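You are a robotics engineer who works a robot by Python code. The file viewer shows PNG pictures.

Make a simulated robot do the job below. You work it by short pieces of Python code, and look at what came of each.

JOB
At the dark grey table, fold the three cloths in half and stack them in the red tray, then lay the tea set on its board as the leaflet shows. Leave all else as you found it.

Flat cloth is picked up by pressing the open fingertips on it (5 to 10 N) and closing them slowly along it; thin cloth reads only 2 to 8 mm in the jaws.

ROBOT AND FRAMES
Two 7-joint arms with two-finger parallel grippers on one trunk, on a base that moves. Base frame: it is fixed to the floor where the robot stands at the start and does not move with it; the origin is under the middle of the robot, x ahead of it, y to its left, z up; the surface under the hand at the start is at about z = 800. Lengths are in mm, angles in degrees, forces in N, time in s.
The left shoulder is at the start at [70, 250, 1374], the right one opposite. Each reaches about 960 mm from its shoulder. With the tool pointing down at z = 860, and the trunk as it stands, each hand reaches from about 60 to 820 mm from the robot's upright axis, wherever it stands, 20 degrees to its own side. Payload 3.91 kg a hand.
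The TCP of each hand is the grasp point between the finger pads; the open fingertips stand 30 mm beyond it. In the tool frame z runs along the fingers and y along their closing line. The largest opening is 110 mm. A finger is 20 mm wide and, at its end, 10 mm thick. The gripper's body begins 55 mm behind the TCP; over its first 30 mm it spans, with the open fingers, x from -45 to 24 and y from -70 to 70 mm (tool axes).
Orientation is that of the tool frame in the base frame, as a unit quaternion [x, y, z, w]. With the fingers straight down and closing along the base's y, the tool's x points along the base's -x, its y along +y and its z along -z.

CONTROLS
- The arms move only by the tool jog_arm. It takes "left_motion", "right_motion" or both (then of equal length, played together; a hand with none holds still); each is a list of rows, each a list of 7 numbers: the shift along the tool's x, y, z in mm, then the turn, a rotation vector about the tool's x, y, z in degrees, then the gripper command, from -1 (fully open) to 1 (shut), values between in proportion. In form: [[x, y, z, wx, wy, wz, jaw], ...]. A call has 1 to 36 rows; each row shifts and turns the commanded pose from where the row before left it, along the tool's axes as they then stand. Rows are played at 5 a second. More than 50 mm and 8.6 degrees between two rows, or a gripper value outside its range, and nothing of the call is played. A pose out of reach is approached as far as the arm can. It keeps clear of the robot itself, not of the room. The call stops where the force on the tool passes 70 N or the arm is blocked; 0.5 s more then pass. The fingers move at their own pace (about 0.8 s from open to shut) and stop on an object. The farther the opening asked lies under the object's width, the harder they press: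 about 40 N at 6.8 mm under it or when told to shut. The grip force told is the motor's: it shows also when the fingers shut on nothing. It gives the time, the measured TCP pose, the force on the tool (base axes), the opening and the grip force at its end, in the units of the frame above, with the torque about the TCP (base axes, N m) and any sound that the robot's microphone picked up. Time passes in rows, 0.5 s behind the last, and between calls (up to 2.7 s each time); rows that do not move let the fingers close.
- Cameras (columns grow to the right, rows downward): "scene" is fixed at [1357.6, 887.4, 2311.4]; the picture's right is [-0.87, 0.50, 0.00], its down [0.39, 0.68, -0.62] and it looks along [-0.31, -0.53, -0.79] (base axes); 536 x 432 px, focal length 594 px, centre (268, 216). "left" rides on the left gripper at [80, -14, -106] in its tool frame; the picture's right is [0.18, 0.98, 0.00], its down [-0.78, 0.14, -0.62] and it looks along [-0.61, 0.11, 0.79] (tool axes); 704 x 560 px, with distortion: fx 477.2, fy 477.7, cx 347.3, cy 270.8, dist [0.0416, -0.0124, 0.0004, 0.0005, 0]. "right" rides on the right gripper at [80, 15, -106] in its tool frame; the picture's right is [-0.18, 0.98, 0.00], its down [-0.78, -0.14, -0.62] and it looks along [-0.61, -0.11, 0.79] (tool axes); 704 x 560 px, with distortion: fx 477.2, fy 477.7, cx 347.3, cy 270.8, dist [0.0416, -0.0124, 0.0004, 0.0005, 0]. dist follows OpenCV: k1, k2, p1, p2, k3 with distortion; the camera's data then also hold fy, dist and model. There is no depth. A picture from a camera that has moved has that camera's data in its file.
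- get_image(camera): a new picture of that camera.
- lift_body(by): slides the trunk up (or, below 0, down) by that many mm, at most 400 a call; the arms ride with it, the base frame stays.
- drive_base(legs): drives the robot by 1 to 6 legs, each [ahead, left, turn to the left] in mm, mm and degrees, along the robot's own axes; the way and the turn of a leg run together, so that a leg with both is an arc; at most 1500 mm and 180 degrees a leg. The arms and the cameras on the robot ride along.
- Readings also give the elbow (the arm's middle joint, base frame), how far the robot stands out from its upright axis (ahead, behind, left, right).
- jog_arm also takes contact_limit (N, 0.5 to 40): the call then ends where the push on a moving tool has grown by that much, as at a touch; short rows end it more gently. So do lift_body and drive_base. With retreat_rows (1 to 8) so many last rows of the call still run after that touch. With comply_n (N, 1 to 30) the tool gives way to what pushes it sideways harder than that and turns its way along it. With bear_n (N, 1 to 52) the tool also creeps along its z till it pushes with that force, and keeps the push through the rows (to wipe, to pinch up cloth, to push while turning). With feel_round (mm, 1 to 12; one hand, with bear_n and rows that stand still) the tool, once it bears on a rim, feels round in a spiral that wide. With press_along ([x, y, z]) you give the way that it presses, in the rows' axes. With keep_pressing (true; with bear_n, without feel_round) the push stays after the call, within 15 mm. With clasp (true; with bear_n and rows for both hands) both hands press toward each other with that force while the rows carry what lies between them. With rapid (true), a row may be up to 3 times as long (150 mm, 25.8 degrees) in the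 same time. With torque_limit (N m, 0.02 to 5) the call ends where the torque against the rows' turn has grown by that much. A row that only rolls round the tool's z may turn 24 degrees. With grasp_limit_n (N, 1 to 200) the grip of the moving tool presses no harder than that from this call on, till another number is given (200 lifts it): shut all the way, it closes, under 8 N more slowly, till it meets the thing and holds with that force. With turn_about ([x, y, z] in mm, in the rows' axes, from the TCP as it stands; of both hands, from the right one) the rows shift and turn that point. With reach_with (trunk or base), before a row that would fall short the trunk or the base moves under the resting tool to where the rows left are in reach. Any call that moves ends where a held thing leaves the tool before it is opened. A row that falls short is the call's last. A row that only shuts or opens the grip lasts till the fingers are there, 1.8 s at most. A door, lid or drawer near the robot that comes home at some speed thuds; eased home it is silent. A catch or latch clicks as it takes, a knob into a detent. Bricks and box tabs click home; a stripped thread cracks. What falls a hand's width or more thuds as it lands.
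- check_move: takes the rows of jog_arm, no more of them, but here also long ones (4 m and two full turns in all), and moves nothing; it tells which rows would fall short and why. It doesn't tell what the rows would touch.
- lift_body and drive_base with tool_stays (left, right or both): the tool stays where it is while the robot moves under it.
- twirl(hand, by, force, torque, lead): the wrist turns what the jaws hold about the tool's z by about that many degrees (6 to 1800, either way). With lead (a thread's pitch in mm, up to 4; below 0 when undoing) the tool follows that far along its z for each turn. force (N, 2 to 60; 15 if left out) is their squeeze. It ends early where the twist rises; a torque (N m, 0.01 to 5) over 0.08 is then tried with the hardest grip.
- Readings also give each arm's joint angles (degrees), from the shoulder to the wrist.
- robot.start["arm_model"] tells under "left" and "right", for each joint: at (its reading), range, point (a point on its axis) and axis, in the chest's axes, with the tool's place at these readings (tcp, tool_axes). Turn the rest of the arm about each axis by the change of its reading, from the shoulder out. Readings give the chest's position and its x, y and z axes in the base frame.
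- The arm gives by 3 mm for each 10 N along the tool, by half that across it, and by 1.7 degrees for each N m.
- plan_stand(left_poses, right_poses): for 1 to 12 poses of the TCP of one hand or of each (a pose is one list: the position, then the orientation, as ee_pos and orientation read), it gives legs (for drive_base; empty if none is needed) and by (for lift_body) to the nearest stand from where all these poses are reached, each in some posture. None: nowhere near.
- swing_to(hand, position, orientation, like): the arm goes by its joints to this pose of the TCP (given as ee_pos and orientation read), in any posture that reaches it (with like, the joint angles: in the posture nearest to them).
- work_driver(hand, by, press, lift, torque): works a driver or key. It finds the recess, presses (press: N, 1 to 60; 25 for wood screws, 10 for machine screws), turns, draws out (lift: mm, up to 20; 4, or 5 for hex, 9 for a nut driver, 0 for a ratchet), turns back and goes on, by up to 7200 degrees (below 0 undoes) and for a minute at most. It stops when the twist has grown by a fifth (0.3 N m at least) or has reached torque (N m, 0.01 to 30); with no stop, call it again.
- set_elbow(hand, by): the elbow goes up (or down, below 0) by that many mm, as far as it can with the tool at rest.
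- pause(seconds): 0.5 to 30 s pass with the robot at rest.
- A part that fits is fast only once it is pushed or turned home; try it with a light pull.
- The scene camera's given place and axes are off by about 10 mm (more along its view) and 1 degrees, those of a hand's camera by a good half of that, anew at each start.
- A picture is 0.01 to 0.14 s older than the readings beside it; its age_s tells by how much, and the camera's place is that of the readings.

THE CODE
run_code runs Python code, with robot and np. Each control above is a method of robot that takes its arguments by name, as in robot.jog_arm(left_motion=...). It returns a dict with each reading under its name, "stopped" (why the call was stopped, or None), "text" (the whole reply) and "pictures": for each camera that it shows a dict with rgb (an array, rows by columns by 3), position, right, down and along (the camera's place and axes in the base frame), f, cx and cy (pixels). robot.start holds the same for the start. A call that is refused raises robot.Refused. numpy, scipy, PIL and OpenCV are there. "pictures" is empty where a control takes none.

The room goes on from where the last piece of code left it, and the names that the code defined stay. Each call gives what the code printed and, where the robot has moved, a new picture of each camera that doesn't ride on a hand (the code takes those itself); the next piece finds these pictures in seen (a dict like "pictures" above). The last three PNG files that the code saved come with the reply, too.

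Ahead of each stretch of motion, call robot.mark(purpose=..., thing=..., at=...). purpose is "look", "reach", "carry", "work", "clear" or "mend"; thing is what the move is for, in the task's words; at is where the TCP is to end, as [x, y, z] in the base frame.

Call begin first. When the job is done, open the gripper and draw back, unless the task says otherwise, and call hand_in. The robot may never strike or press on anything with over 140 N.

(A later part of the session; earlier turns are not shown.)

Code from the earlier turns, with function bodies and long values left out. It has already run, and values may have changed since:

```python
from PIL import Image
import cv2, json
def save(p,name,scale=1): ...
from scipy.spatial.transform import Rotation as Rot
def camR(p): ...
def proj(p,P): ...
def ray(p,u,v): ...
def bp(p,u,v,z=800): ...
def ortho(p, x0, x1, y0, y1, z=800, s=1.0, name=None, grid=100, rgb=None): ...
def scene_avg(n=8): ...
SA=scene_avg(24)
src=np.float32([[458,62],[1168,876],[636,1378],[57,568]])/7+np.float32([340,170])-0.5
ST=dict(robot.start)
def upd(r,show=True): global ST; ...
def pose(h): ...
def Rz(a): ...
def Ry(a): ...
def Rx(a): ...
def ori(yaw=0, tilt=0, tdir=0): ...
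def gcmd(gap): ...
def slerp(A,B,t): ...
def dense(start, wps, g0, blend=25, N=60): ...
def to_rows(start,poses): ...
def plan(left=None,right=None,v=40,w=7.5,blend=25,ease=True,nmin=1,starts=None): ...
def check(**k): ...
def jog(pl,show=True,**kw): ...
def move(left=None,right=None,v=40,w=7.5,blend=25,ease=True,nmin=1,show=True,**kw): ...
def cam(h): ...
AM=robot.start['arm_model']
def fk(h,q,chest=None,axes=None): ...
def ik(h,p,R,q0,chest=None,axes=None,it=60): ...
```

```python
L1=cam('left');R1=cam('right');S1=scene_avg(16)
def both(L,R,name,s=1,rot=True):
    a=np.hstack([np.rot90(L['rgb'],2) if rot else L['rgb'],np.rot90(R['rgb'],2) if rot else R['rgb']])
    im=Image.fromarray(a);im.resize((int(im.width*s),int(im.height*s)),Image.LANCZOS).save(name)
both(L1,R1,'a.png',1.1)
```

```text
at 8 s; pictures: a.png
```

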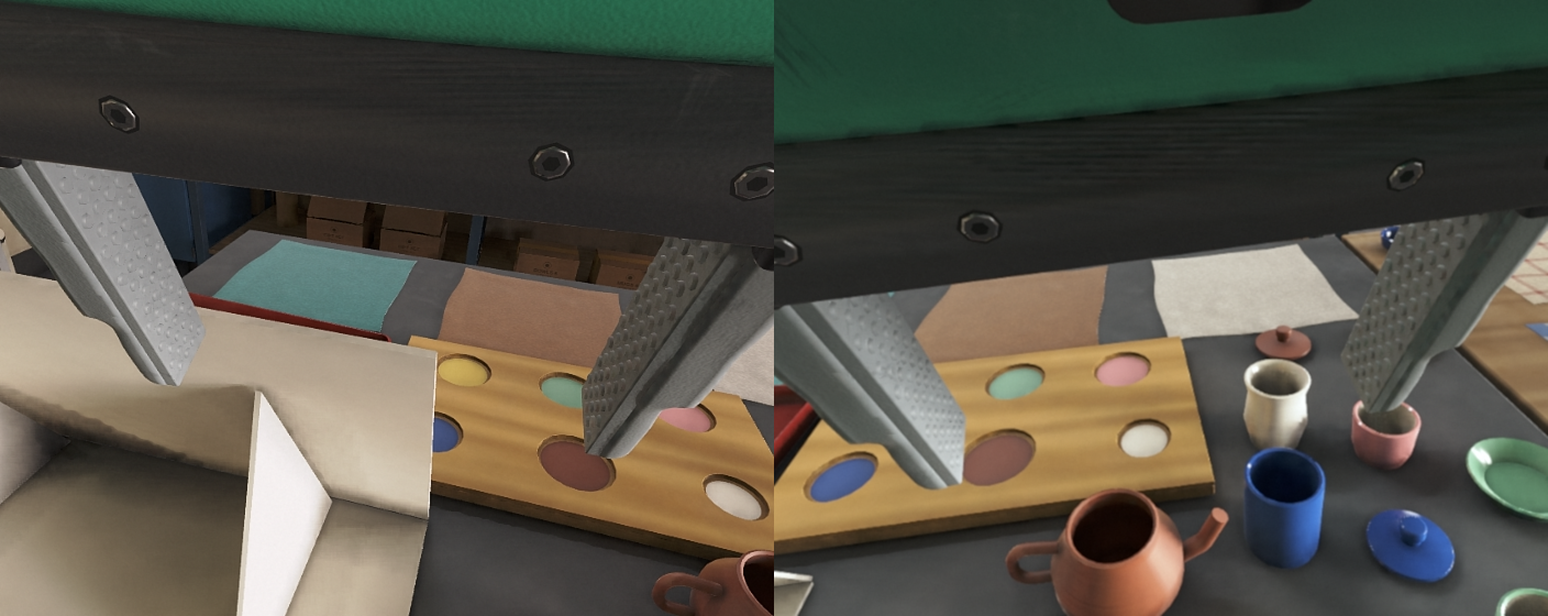

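```python
robot.mark(purpose='reach',thing='cloths (drive round the table)',at=[-90,480,1100])
r=upd(robot.drive_base(legs=[[-40,60,75]]))
L2=cam('left');R2=cam('right');both(L2,R2,'a.png',1.1)
def floormap(ps,x0,x1,y0,y1,s,name,z=0,grid=250):
    acc=None
    for p in ps:
        im=ortho(p,x0,x1,y0,y1,z,s,None,0)
        acc=im if acc is None else np.hstack([acc,im])
    return acc
a=[ortho(p,-1200,2200,0,3200,0,0.22,None,400) for p in (L2,R2)]
Image.fromarray(np.hstack(a)).save('b.png')
```

```text
t 11.1 stopped: None | base [-63.0, 19.8, 75.0] out [430.0, 290.0, 570.0, 570.0] chest [-63.6, 25.3, 1374.0]
  left [-88.1, 441.9, 1100.5] [-0.599, 0.778, 0.116, 0.152] F [0.2, -0.1, 0.2] gap 109.9 g 0.1 elb [-455.0, 480.9, 1213.9] q [58.8, 40.7, -79.4, 140.8, 44.4, -102.4, 91.0]
  right [186.1, 379.0, 1090.6] [-0.599, 0.778, 0.115, 0.15] F [-0.1, -0.3, 0.2] gap 109.9 g 0.0 elb [482.1, 165.9, 1132.9] q [39.3, 39.4, -59.6, 139.9, 36.5, -108.8, 75.1]
at 11 s; pictures: scene, a.png, b.png
```

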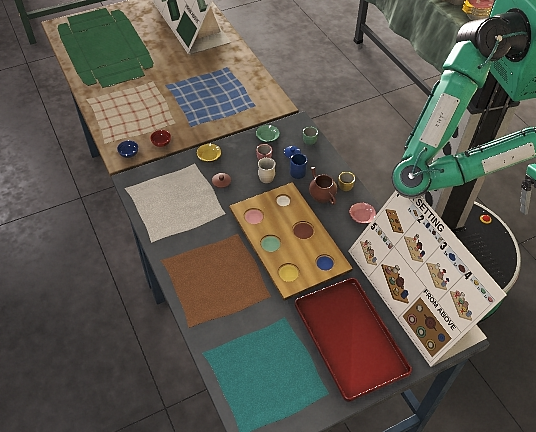

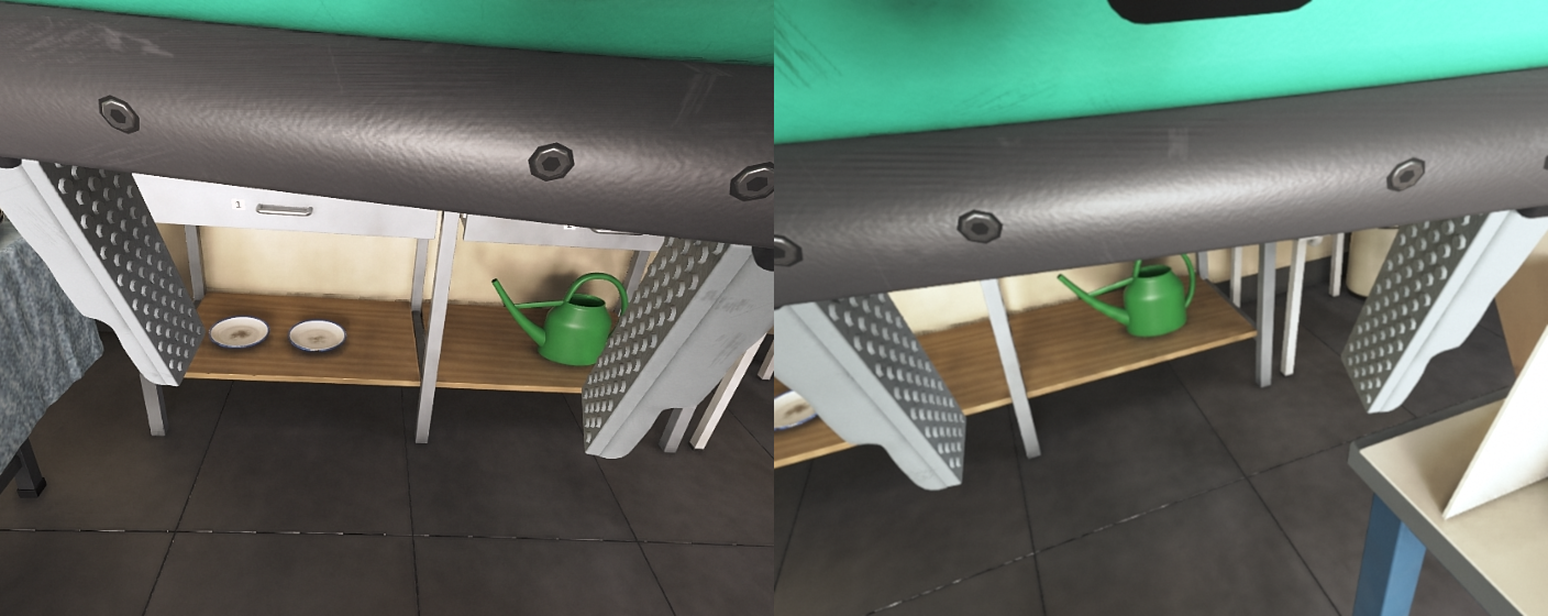

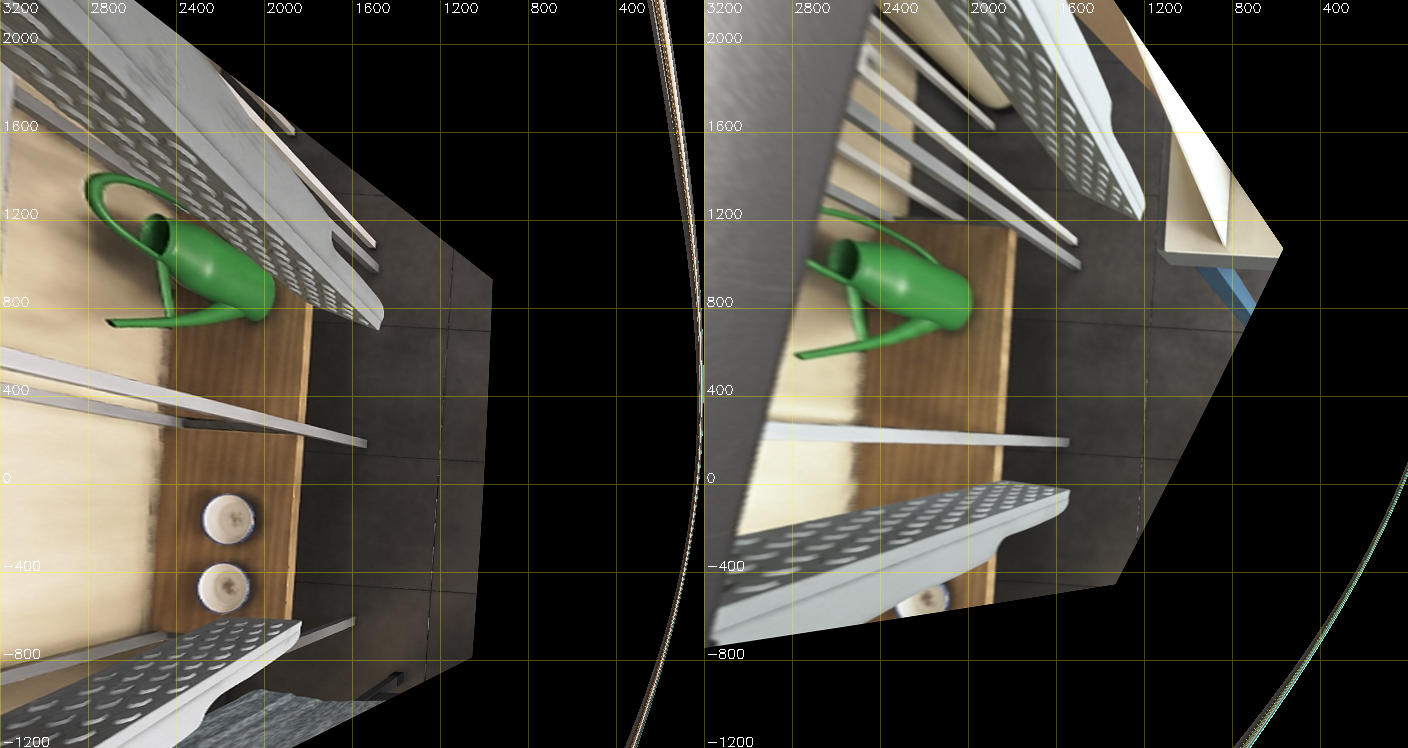

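```python
def tri(obs):
    A=np.zeros((3,3));b=np.zeros(3)
    for p,u,v in obs:
        d=ray(p,u,v);M=np.eye(3)-np.outer(d,d);A+=M;b+=M@np.array(p['position'])
    X=np.linalg.solve(A,b)
    return X,[round(float(np.linalg.norm(np.cross(X-np.array(p['position']),ray(p,u,v)))),1) for p,u,v in obs]
def unrot(x,y,s=1.1,off=0): return 703-((x+.5)/s-.5-off),559-((y+.5)/s-.5)
print(tri([(SA,*src[0]),(L1,*unrot(436,351))]))
S2=scene_avg(8)
d=np.abs(S2['rgb'].astype(int)-S1['rgb']).max(2).clip(0,60)*4
Image.fromarray(np.hstack([S2['rgb'][130:380,320:],np.dstack([d]*3)[130:380,320:].astype(np.uint8)])).resize((1296,750),Image.LANCZOS).save('a.png')
def leg_to(cur,tgt):
    x,y,h=cur;th=np.radians(tgt[2]-h);d=Rz(-h).apply([tgt[0]-x,tgt[1]-y,0])[:2]
    V=np.eye(2) if abs(th)<1e-6 else np.array([[np.sin(th),-(1-np.cos(th))],[1-np.cos(th),np.sin(th)]])/th
    a=np.linalg.solve(V,d);return [round(float(a[0]),1),round(float(a[1]),1),round(float(np.degrees(th)),2)]
def legs_to(tg):
    cur=list(ST['robot x, y, heading']);out=[]
    for t in tg:
        t=list(t);t[2]=cur[2]+(t[2]-cur[2]+180)%360-180;out.append(leg_to(cur,t));cur=t
    return out
def sweep(legs,pts,n=4):
    x,y,h=ST['robot x, y, heading'];loc=[Rz(-h).apply(np.array(p)-[x,y,0]) for p in pts]
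    for a,l,t in legs:
        for k in range(1,n+1):
            th=np.radians(t)*k/n;V=np.eye(2) if abs(th)<1e-6 else np.array([[np.sin(th),-(1-np.cos(th))],[1-np.cos(th),np.sin(th)]])/th
            d=Rz(h).apply([*(V@[a*k/n,l*k/n]),0]);c=np.array([x+d[0],y+d[1],0]);hh=h+t*k/n
            print(c[:2].round(),round(hh),[tuple((c+Rz(hh).apply(p))[:2].round().astype(int).tolist()) for p in loc])
        x,y,h=c[0],c[1],hh
lg=legs_to([(-190,200,75),(-30,880,5)]);print(lg)
sweep(lg,[ST['left_elbow'],ST['right_elbow'],ST['right_ee_pos']])
```

```text
(array([ 460.83193448,  115.61658538, 1054.9113116 ]), [4.8, 4.8])
[[141.2, 169.3, 0.0], [596.0, 445.2, -70.0]]
[-95.  65.] 75 [(-487, 526), (450, 211), (154, 424)]
[-126.  110.] 75 [(-518, 571), (419, 256), (123, 469)]
[-158.  155.] 75 [(-550, 616), (387, 301), (91, 514)]
[-190.  200.] 75 [(-582, 661), (355, 346), (59, 559)]
[-232.  381.] 58 [(-467, 938), (332, 356), (114, 648)]
[-217.  565.] 40 [(-274, 1168), (313, 372), (193, 717)]
[-148.  737.] 22 [(-21, 1329), (300, 393), (289, 758)]
[-30. 880.] 5 [(269, 1406), (294, 418), (393, 769)]
at 11 s; pictures: a.png
```

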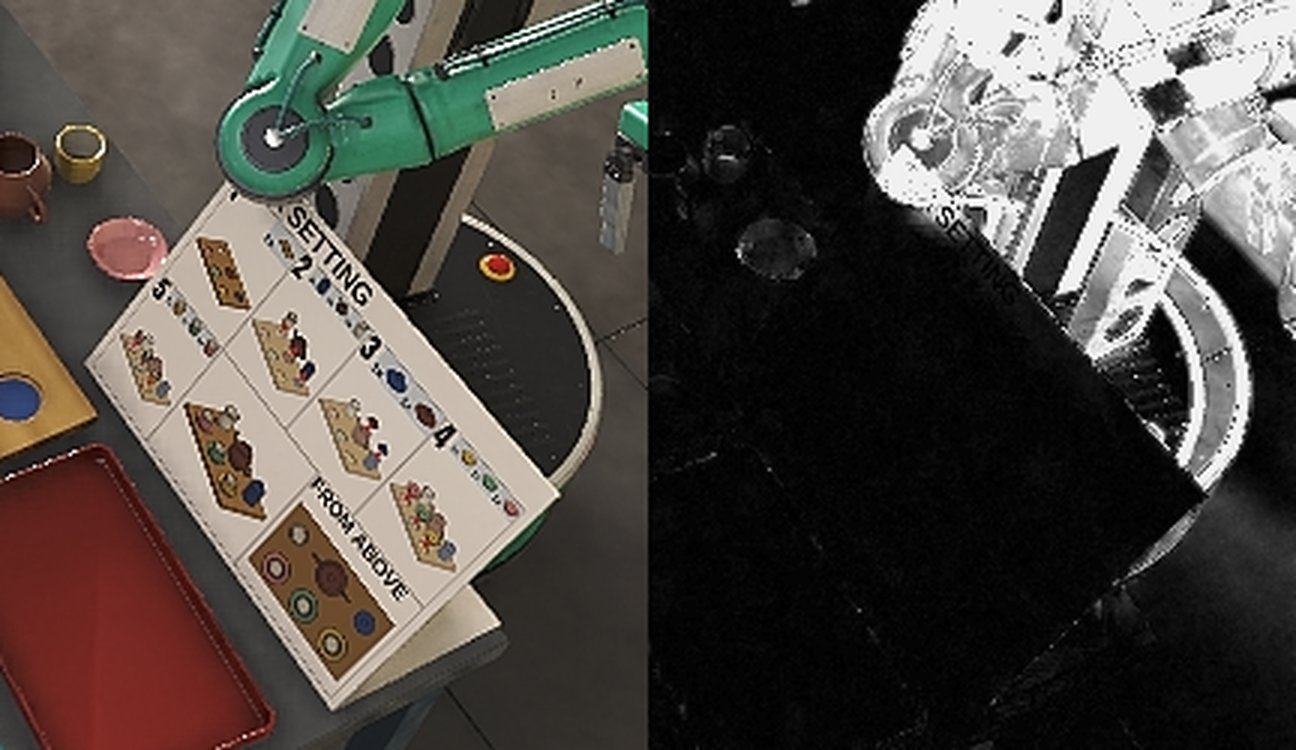

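```python
lg=legs_to([(-150,300,62),(0,880,0)]);print(lg)
sweep(lg,[ST['left_elbow'],ST['right_elbow'],ST['right_ee_pos']])
r=upd(robot.drive_base(legs=lg))
L3=cam('left');R3=cam('right');both(L3,R3,'a.png',1.1)
a=[ortho(p,400,3800,-1000,2200,0,0.22,None,400) for p in (L3,R3)]
Image.fromarray(np.hstack(a)).save('b.png')
```

```text
[[229.3, 184.0, -13.0], [448.9, 441.1, -62.0]]
[-91.  88.] 72 [(-456, 570), (462, 203), (178, 432)]
[-114.  157.] 68 [(-452, 660), (444, 241), (174, 486)]
[-134.  228.] 65 [(-442, 749), (428, 280), (172, 540)]
[-150.  300.] 62 [(-428, 837), (414, 320), (174, 594)]
[-174.  455.] 46 [(-298, 1047), (375, 323), (216, 652)]
[-155.  611.] 31 [(-117, 1215), (338, 337), (273, 696)]
[-96. 756.] 16 [(102, 1328), (307, 360), (340, 724)]
[  0. 880.] 0 [(344, 1378), (282, 391), (411, 732)]
t 31.9 stopped: None | base [-5.7, 882.4, -0.2] out [430.0, 290.0, 570.0, 570.0] chest [-1.4, 882.4, 1374.0]
  left [393.5, 1011.6, 1099.9] [0.001, 0.982, -0.001, 0.19] F [0.1, 0.2, -0.1] gap 109.9 g 0.1 elb [336.8, 1375.9, 1214.0] q [58.8, 40.6, -79.5, 141.0, 44.4, -102.6, 91.2]
  right [402.0, 730.6, 1089.9] [0.0, 0.982, 0.0, 0.189] F [0.0, -0.3, 0.2] gap 109.9 g 0.1 elb [270.0, 390.1, 1133.0] q [39.2, 39.4, -59.7, 140.1, 36.4, -108.9, 75.2]
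  TEXT: ['the right forearm leant on something, up to 10 N', 'cut short: leg 2']
at 32 s; pictures: scene, a.png, b.png
```

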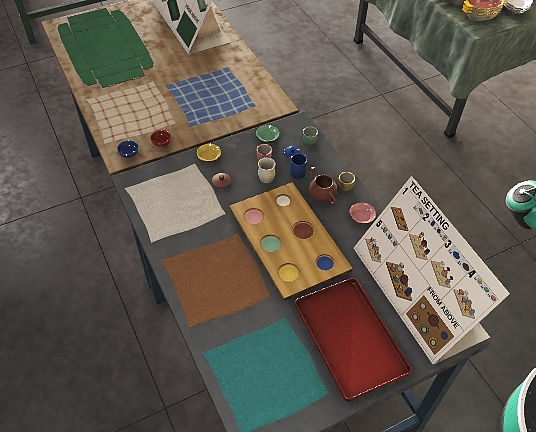

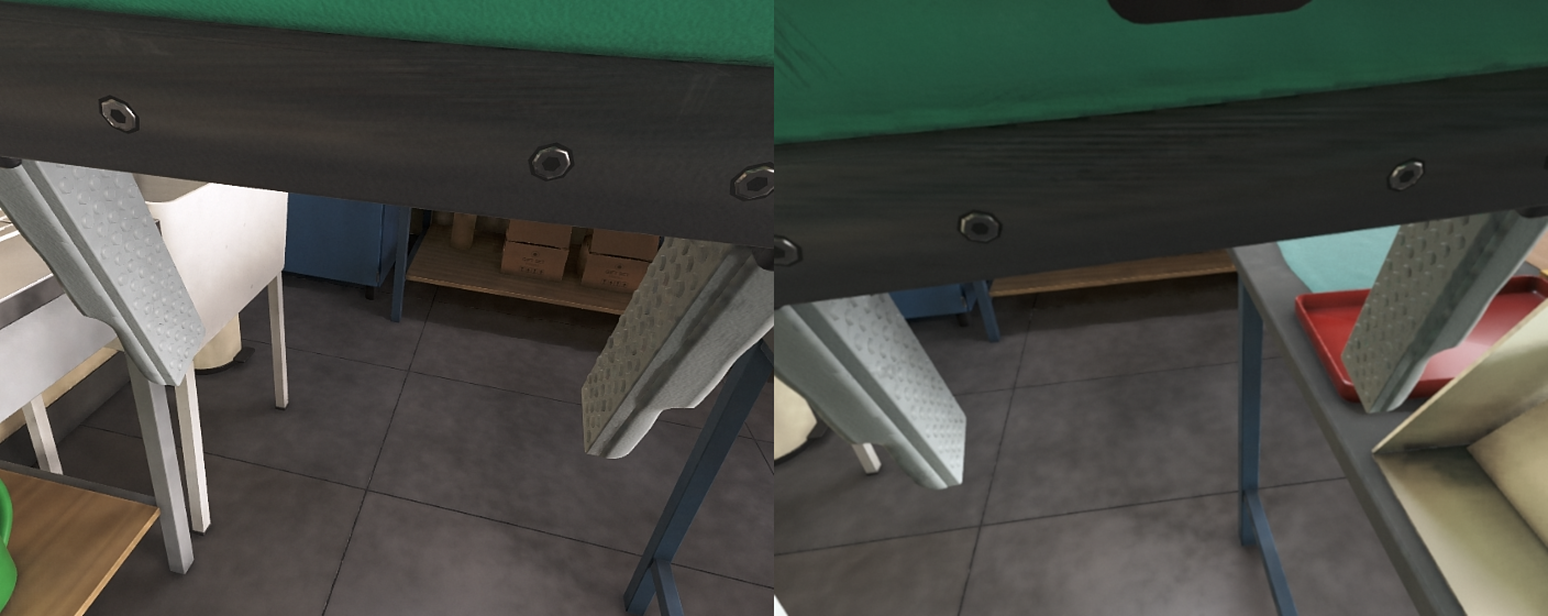

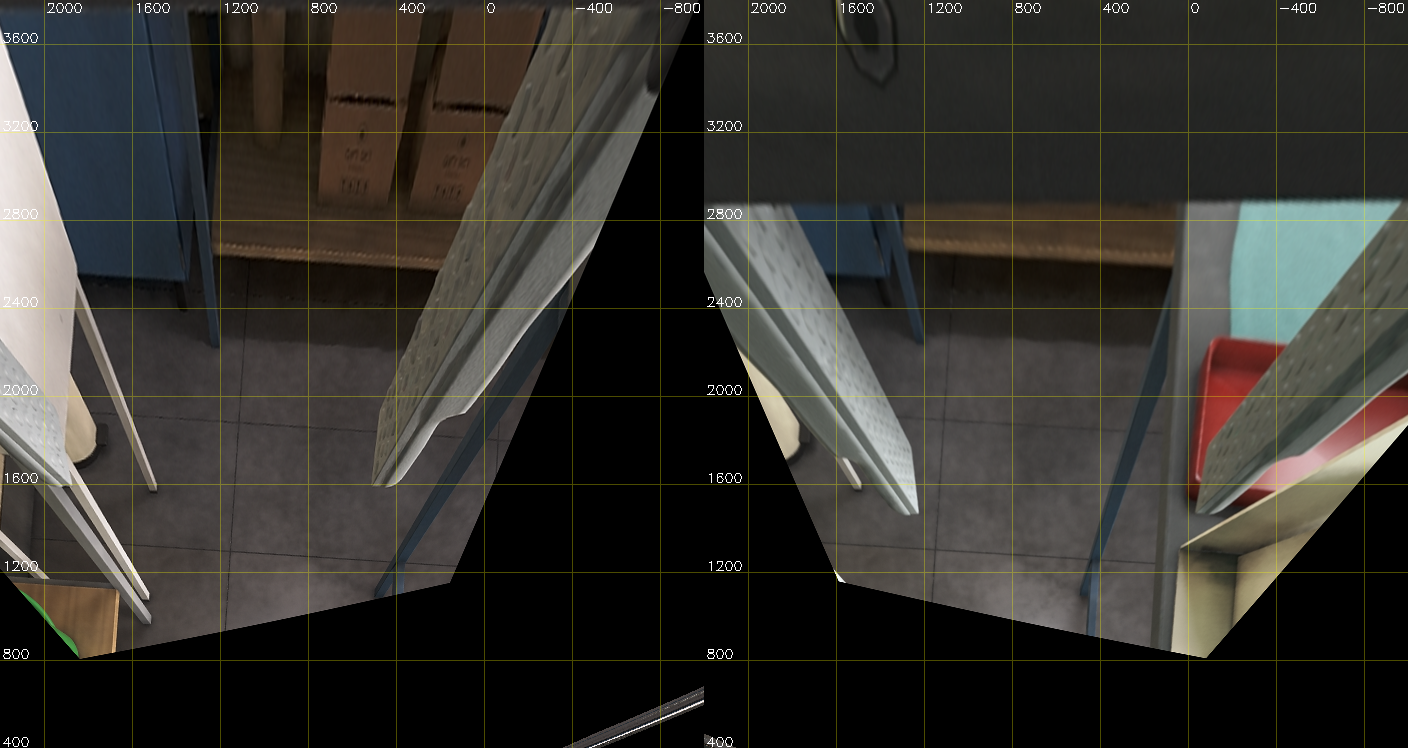

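```python
S3=scene_avg(12)
a=ortho(S1,380,760,0,620,800,1.2,None,50);b=ortho(S3,380,760,0,620,800,1.2,None,50)
Image.fromarray(np.hstack([a,b])).save('a.png')
lg=legs_to([(120,1030,-60),(450,1040,-90),(1200,1020,-93),(1640,520,-183),(1490,300,-183)]);print(lg)
sweep(lg,[ST['left_elbow'],ST['right_elbow'],ST['right_ee_pos'],ST['left_ee_pos']])
```

```text
[[36.4, 199.7, -59.8], [76.6, 325.0, -30.0], [0.4, 750.4, -3.0], [8.4, 739.7, -90.0], [138.3, 227.5, 0.0]]
[ 10. 931.] -15 [(468, 1319), (149, 384), (365, 679), (429, 952)]
[ 37. 973.] -30 [(580, 1230), (31, 409), (315, 638), (448, 886)]
[  75. 1007.] -45 [(666, 1115), (-77, 463), (257, 612), (449, 817)]
[ 120. 1030.] -60 [(719, 982), (-167, 544), (194, 601), (433, 750)]
[ 201. 1049.] -68 [(789, 923), (-146, 604), (219, 614), (475, 730)]
[ 284. 1057.] -75 [(850, 856), (-118, 662), (245, 623), (514, 705)]
[ 368. 1054.] -82 [(903, 781), (-83, 715), (272, 629), (549, 676)]
[ 450. 1040.] -90 [(945, 699), (-41, 763), (300, 632), (581, 641)]
[ 638. 1039.] -91 [(1128, 691), (143, 768), (482, 632), (763, 638)]
[ 825. 1035.] -92 [(1311, 681), (327, 770), (664, 631), (945, 633)]
[1013. 1029.] -92 [(1494, 669), (511, 771), (846, 627), (1127, 625)]
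[1200. 1020.] -93 [(1676, 654), (695, 769), (1029, 620), (1310, 615)]
[1378.  973.] -116 [(1677, 452), (815, 934), (1066, 669), (1324, 557)]
[1524.  861.] -138 [(1601, 265), (989, 1041), (1120, 700), (1315, 497)]
[1616.  702.] -160 [(1460, 122), (1190, 1073), (1181, 708), (1283, 446)]
[1640.  520.] -183 [(1274, 44), (1389, 1025), (1240, 692), (1235, 410)]
[1603.  465.] -183 [(1236, -11), (1351, 970), (1203, 637), (1198, 355)]
[1565.  410.] -183 [(1199, -66), (1314, 915), (1165, 582), (1160, 300)]
[1528.  355.] -183 [(1161, -121), (1276, 860), (1128, 527), (1122, 245)]
[1490.  300.] -183 [(1124, -176), (1239, 805), (1090, 472), (1085, 191)]
at 32 s; pictures: a.png
```

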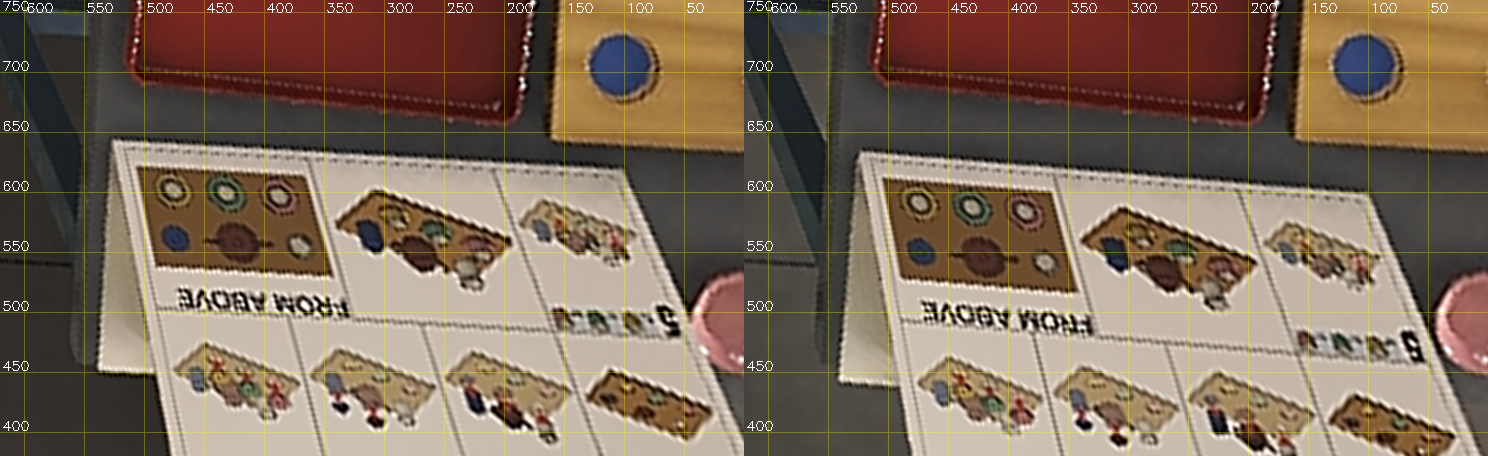

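```python
robot.mark(purpose='reach',thing='teal cloth (drive round the table)',at=[1240,400,1100])
lg=legs_to([(120,1060,-60),(450,1085,-90),(1180,1050,-93),(1650,480,-183)]);print(lg)
r=upd(robot.drive_base(legs=lg))
L4=cam('left');R4=cam('right');both(L4,R4,'a.png',1.1)
a=[ortho(p,600,1250,-100,600,800,1.1,None,50) for p in (L4,R4)]
Image.fromarray(np.hstack(a)).save('b.png')
```

```text
[[20.6, 226.8, -59.8], [62.0, 329.0, -30.0], [15.9, 730.7, -3.0], [35.7, 819.8, -90.0]]
t 44.4 stopped: None | base [1662.2, 498.1, 177.9] out [430.0, 290.0, 570.0, 570.0] chest [1654.3, 502.1, 1374.0]
  left [1253.1, 387.4, 1100.5] [0.981, -0.02, -0.191, -0.004] F [0.1, 0.2, 0.1] gap 109.9 g 0.0 elb [1296.0, 20.1, 1214.1] q [58.9, 40.7, -79.4, 140.8, 44.4, -102.4, 91.0]
  right [1255.0, 668.1, 1090.1] [0.982, -0.019, -0.189, -0.003] F [0.2, 0.1, 0.6] gap 109.9 g 0.0 elb [1399.1, 1003.1, 1133.2] q [39.2, 39.4, -59.6, 139.9, 36.5, -108.8, 75.1]
  TEXT: ['cut short: leg 4']
at 44 s; pictures: scene, a.png, b.png
```

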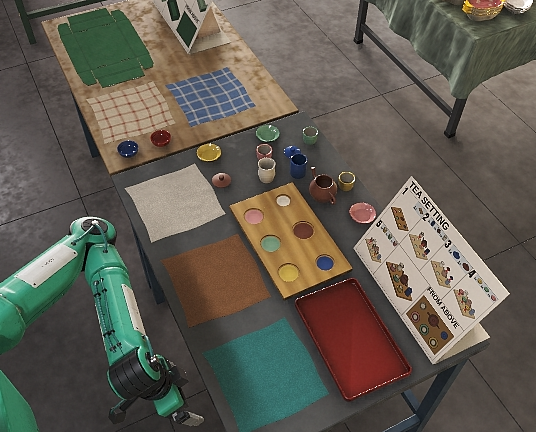

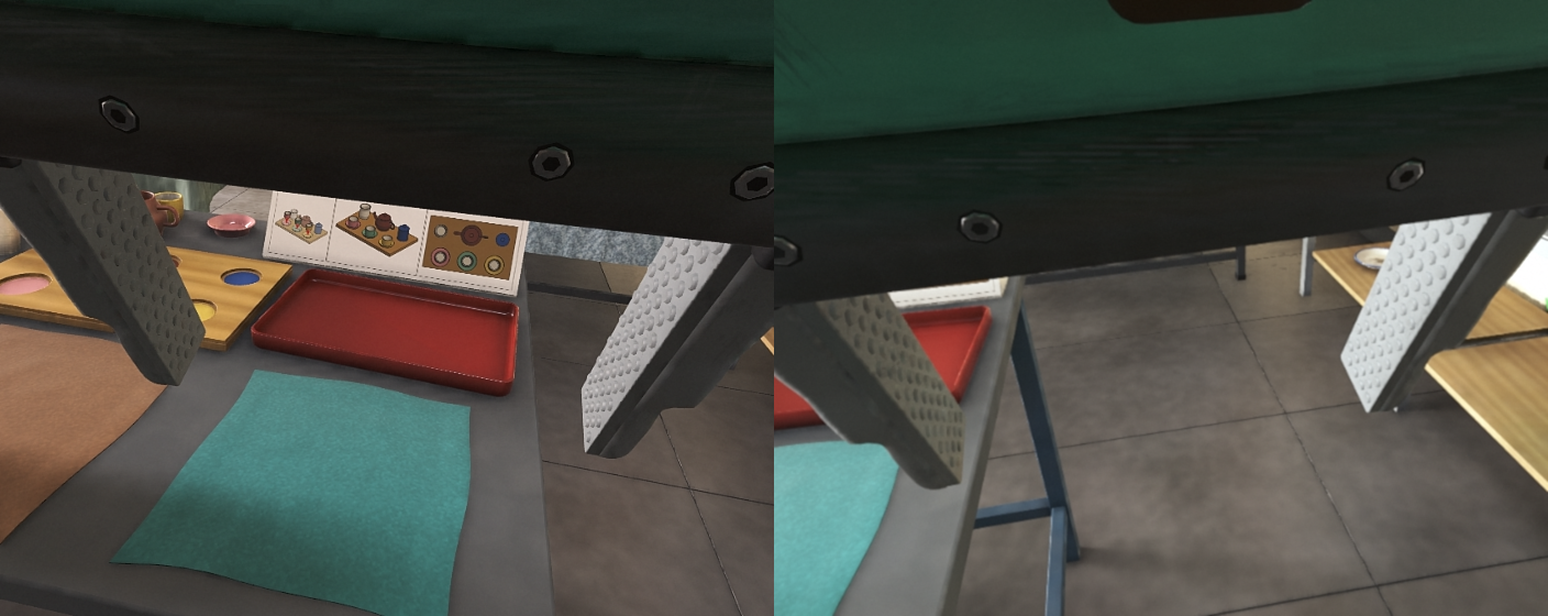

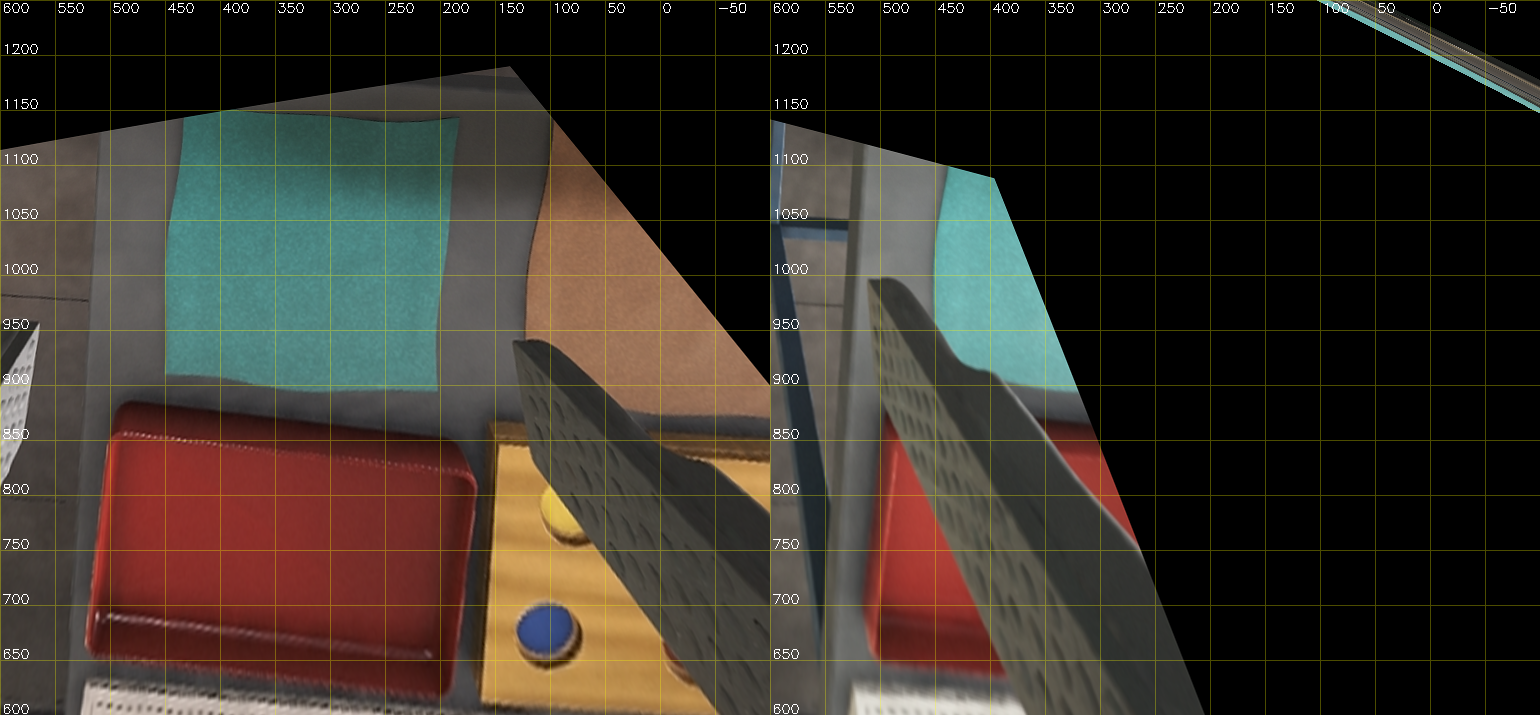

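```python
def crop(p,x0,y0,x1,y1,s,name=None,grid=20,rot=False,gain=1):
    a=np.clip(p['rgb'][y0:y1,x0:x1].astype(float)*gain,0,255).astype(np.uint8)
    a=cv2.resize(a,None,fx=s,fy=s,interpolation=cv2.INTER_CUBIC)
    if grid:
        for x in range(-(-x0//grid)*grid,x1,grid):
            c=int((x-x0+.5)*s);cv2.line(a,(c,0),(c,8),(255,255,0),1);cv2.putText(a,str(x),(c+2,18),0,0.4,(255,255,0),1)
            for y in range(-(-y0//grid)*grid,y1,grid): cv2.circle(a,(c,int((y-y0+.5)*s)),1,(255,255,0),-1)
        for y in range(-(-y0//grid)*grid,y1,grid):
            c=int((y-y0+.5)*s);cv2.putText(a,str(y),(2,c+4),0,0.4,(255,255,0),1)
    if rot:a=np.rot90(a,2)
    if name: Image.fromarray(a).save(name)
    return a
crop(L4,220,280,480,400,6,'a.png',0,True)
def overlay(p,pts,col=(255,0,0)):
    q=dict(p);a=p['rgb'].copy()
    for u,v in proj(p,pts): cv2.circle(a,(int(round(u*16)),int(round(v*16))),16,col,-1,cv2.LINE_AA,4)
    q['rgb']=a;return q
ims=[]
for h,p in(('left',L4),('right',R4)):
    P,Rr=pose(h);pts=[P+Rr.apply([x,y,30]) for x in(-10,10) for y in(-55,55,-65,65)]
    print(h,Rr.inv().apply(p['position']-P).round(1),Rr.inv().apply(camR(p)).round(3))
    ims.append(crop(overlay(p,pts),100,80,620,300,2.8,grid=0))
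Image.fromarray(np.vstack(ims)).save('b.png')
```

```text
left [  80.   -13.9 -105.2] [[ 0.179  0.984 -0.   ]
 [-0.776  0.141 -0.615]
 [-0.605  0.11   0.789]]
right [  80.7   14.9 -106. ] [[-0.178  0.984 -0.   ]
 [-0.775 -0.14  -0.616]
 [-0.606 -0.109  0.788]]
at 44 s; pictures: a.png, b.png
```

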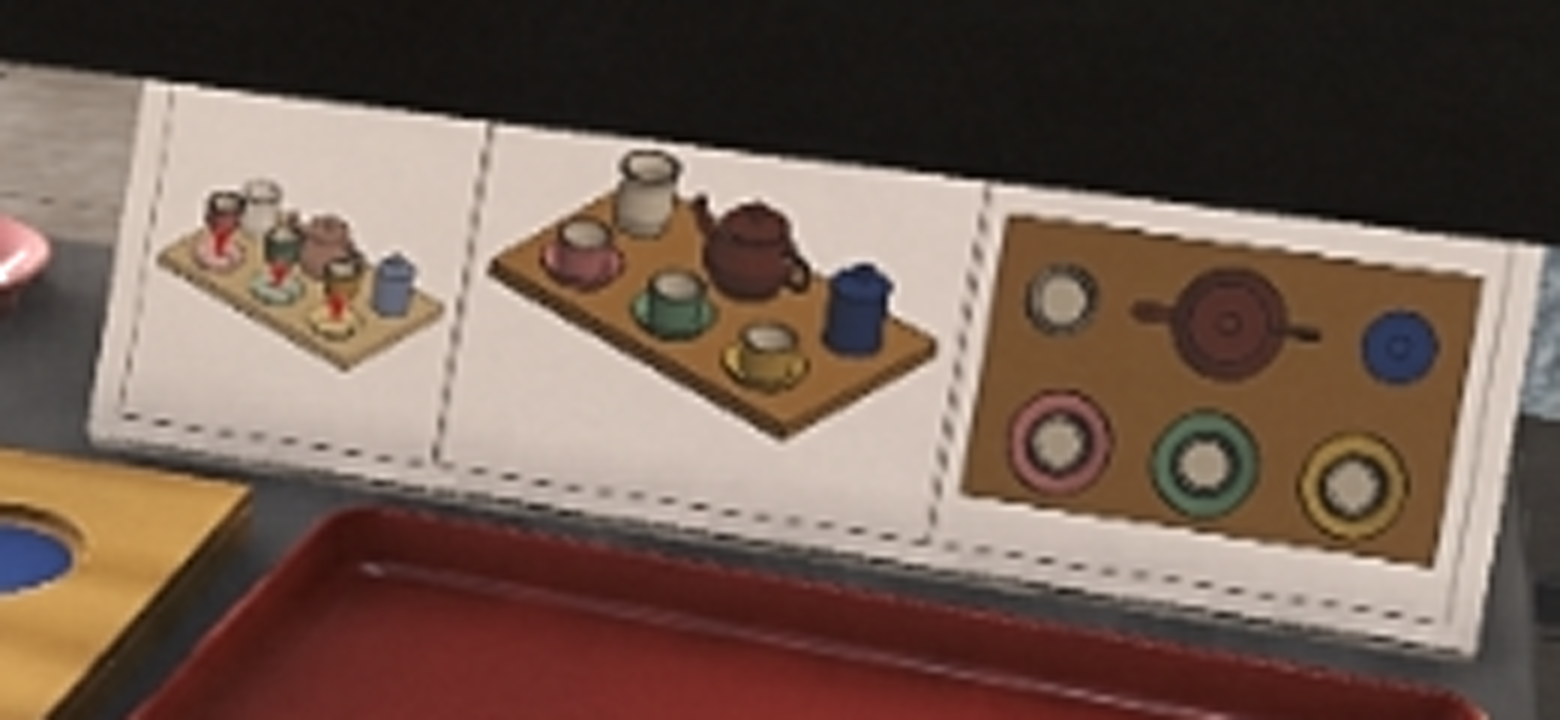

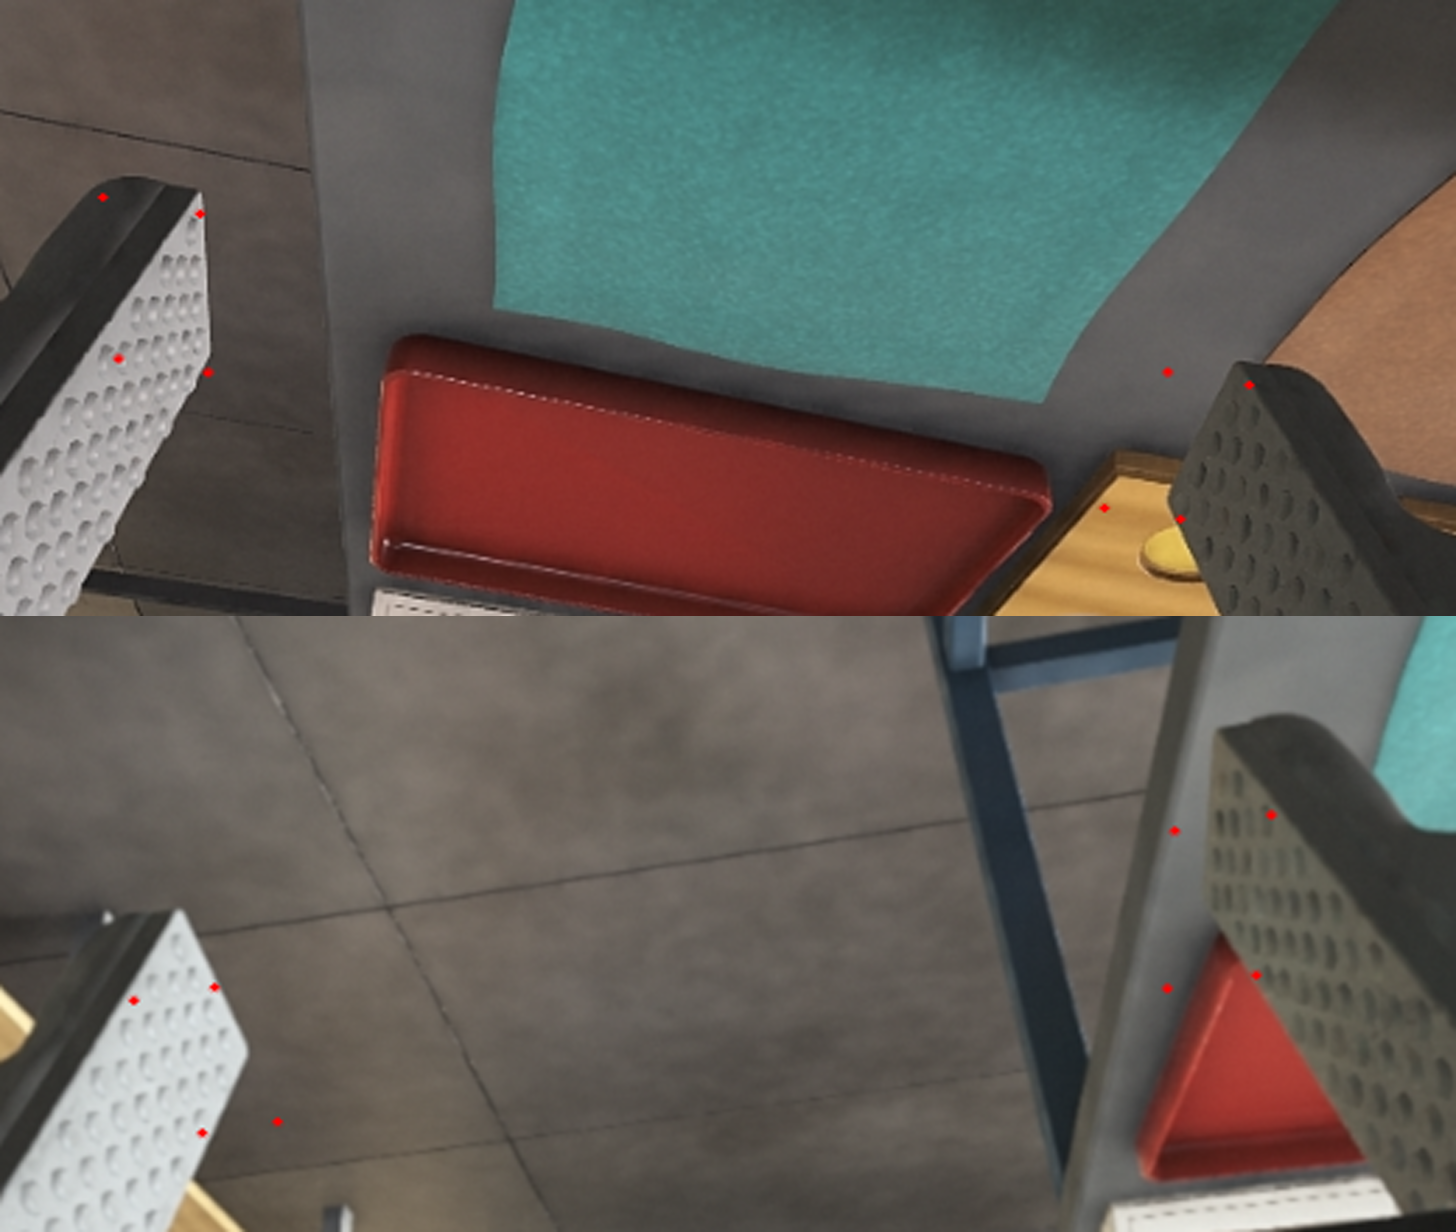

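```python
robot.mark(purpose='reach',thing='teal cloth',at=[1022,230,950])
r=upd(robot.drive_base(legs=legs_to([(1490,300,177)])))
L5=cam('left');R5=cam('right')
pl=plan(left=[([1019,228,950],ori(87),gcmd(60))],right=[([1028,408,950],ori(267),gcmd(60))])
c=robot.check_move(**pl);print(c['text'])
if 'every row' in c['text']:
    r=jog(pl)
    L6=cam('left');R6=cam('right');both(L6,R6,'a.png',1.1,False)
    Image.fromarray(np.hstack([ortho(p,820,1220,130,530,801,1.9,None,50) for p in (L6,R6)])).save('b.png')
```

```text
t 46.9 stopped: None | base [1488.0, 300.2, 176.4] out [430.0, 290.0, 570.0, 570.0] chest [1482.7, 302.6, 1374.1]
  left [1080.0, 194.4, 1100.6] [0.981, -0.028, -0.191, -0.006] F [0.4, 0.4, 0.3] gap 109.9 g 0.1 elb [1116.9, -173.0, 1214.0] q [58.9, 40.7, -79.4, 140.8, 44.4, -102.4, 91.1]
  right [1086.2, 475.1, 1090.5] [0.982, -0.026, -0.189, -0.005] F [0.1, 0.1, 0.2] gap 109.9 g 0.1 elb [1234.9, 808.1, 1133.0] q [39.2, 39.4, -59.6, 139.9, 36.5, -108.8, 75.1]
every row is in reach
t 50.9 stopped: None | base [1488.2, 300.3, 176.4] out [520.0, 290.0, 530.0, 500.0] chest [1481.9, 302.5, 1374.2]
  left [1020.0, 227.4, 950.2] [-0.688, 0.726, -0.001, 0.001] F [0.0, -0.2, -0.3] gap 61.5 g 0.1 elb [1078.1, -128.0, 1230.8] q [66.0, 33.4, -98.3, 109.9, 63.1, -77.4, -8.8]
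  right [1027.6, 408.0, 950.1] [0.727, 0.687, -0.001, 0.002] F [0.7, -0.7, 0.0] gap 60.9 g 0.0 elb [1158.9, 756.0, 1159.1] q [52.2, 30.2, -81.5, 108.0, 55.7, -89.0, -14.5]
  TEXT: ["left joints allow a turn about the tool's z of: [170.0, -220.0]", "right joints allow a turn about the tool's z of: [220.0, -170.0]"]
at 51 s; pictures: scene, a.png, b.png
```

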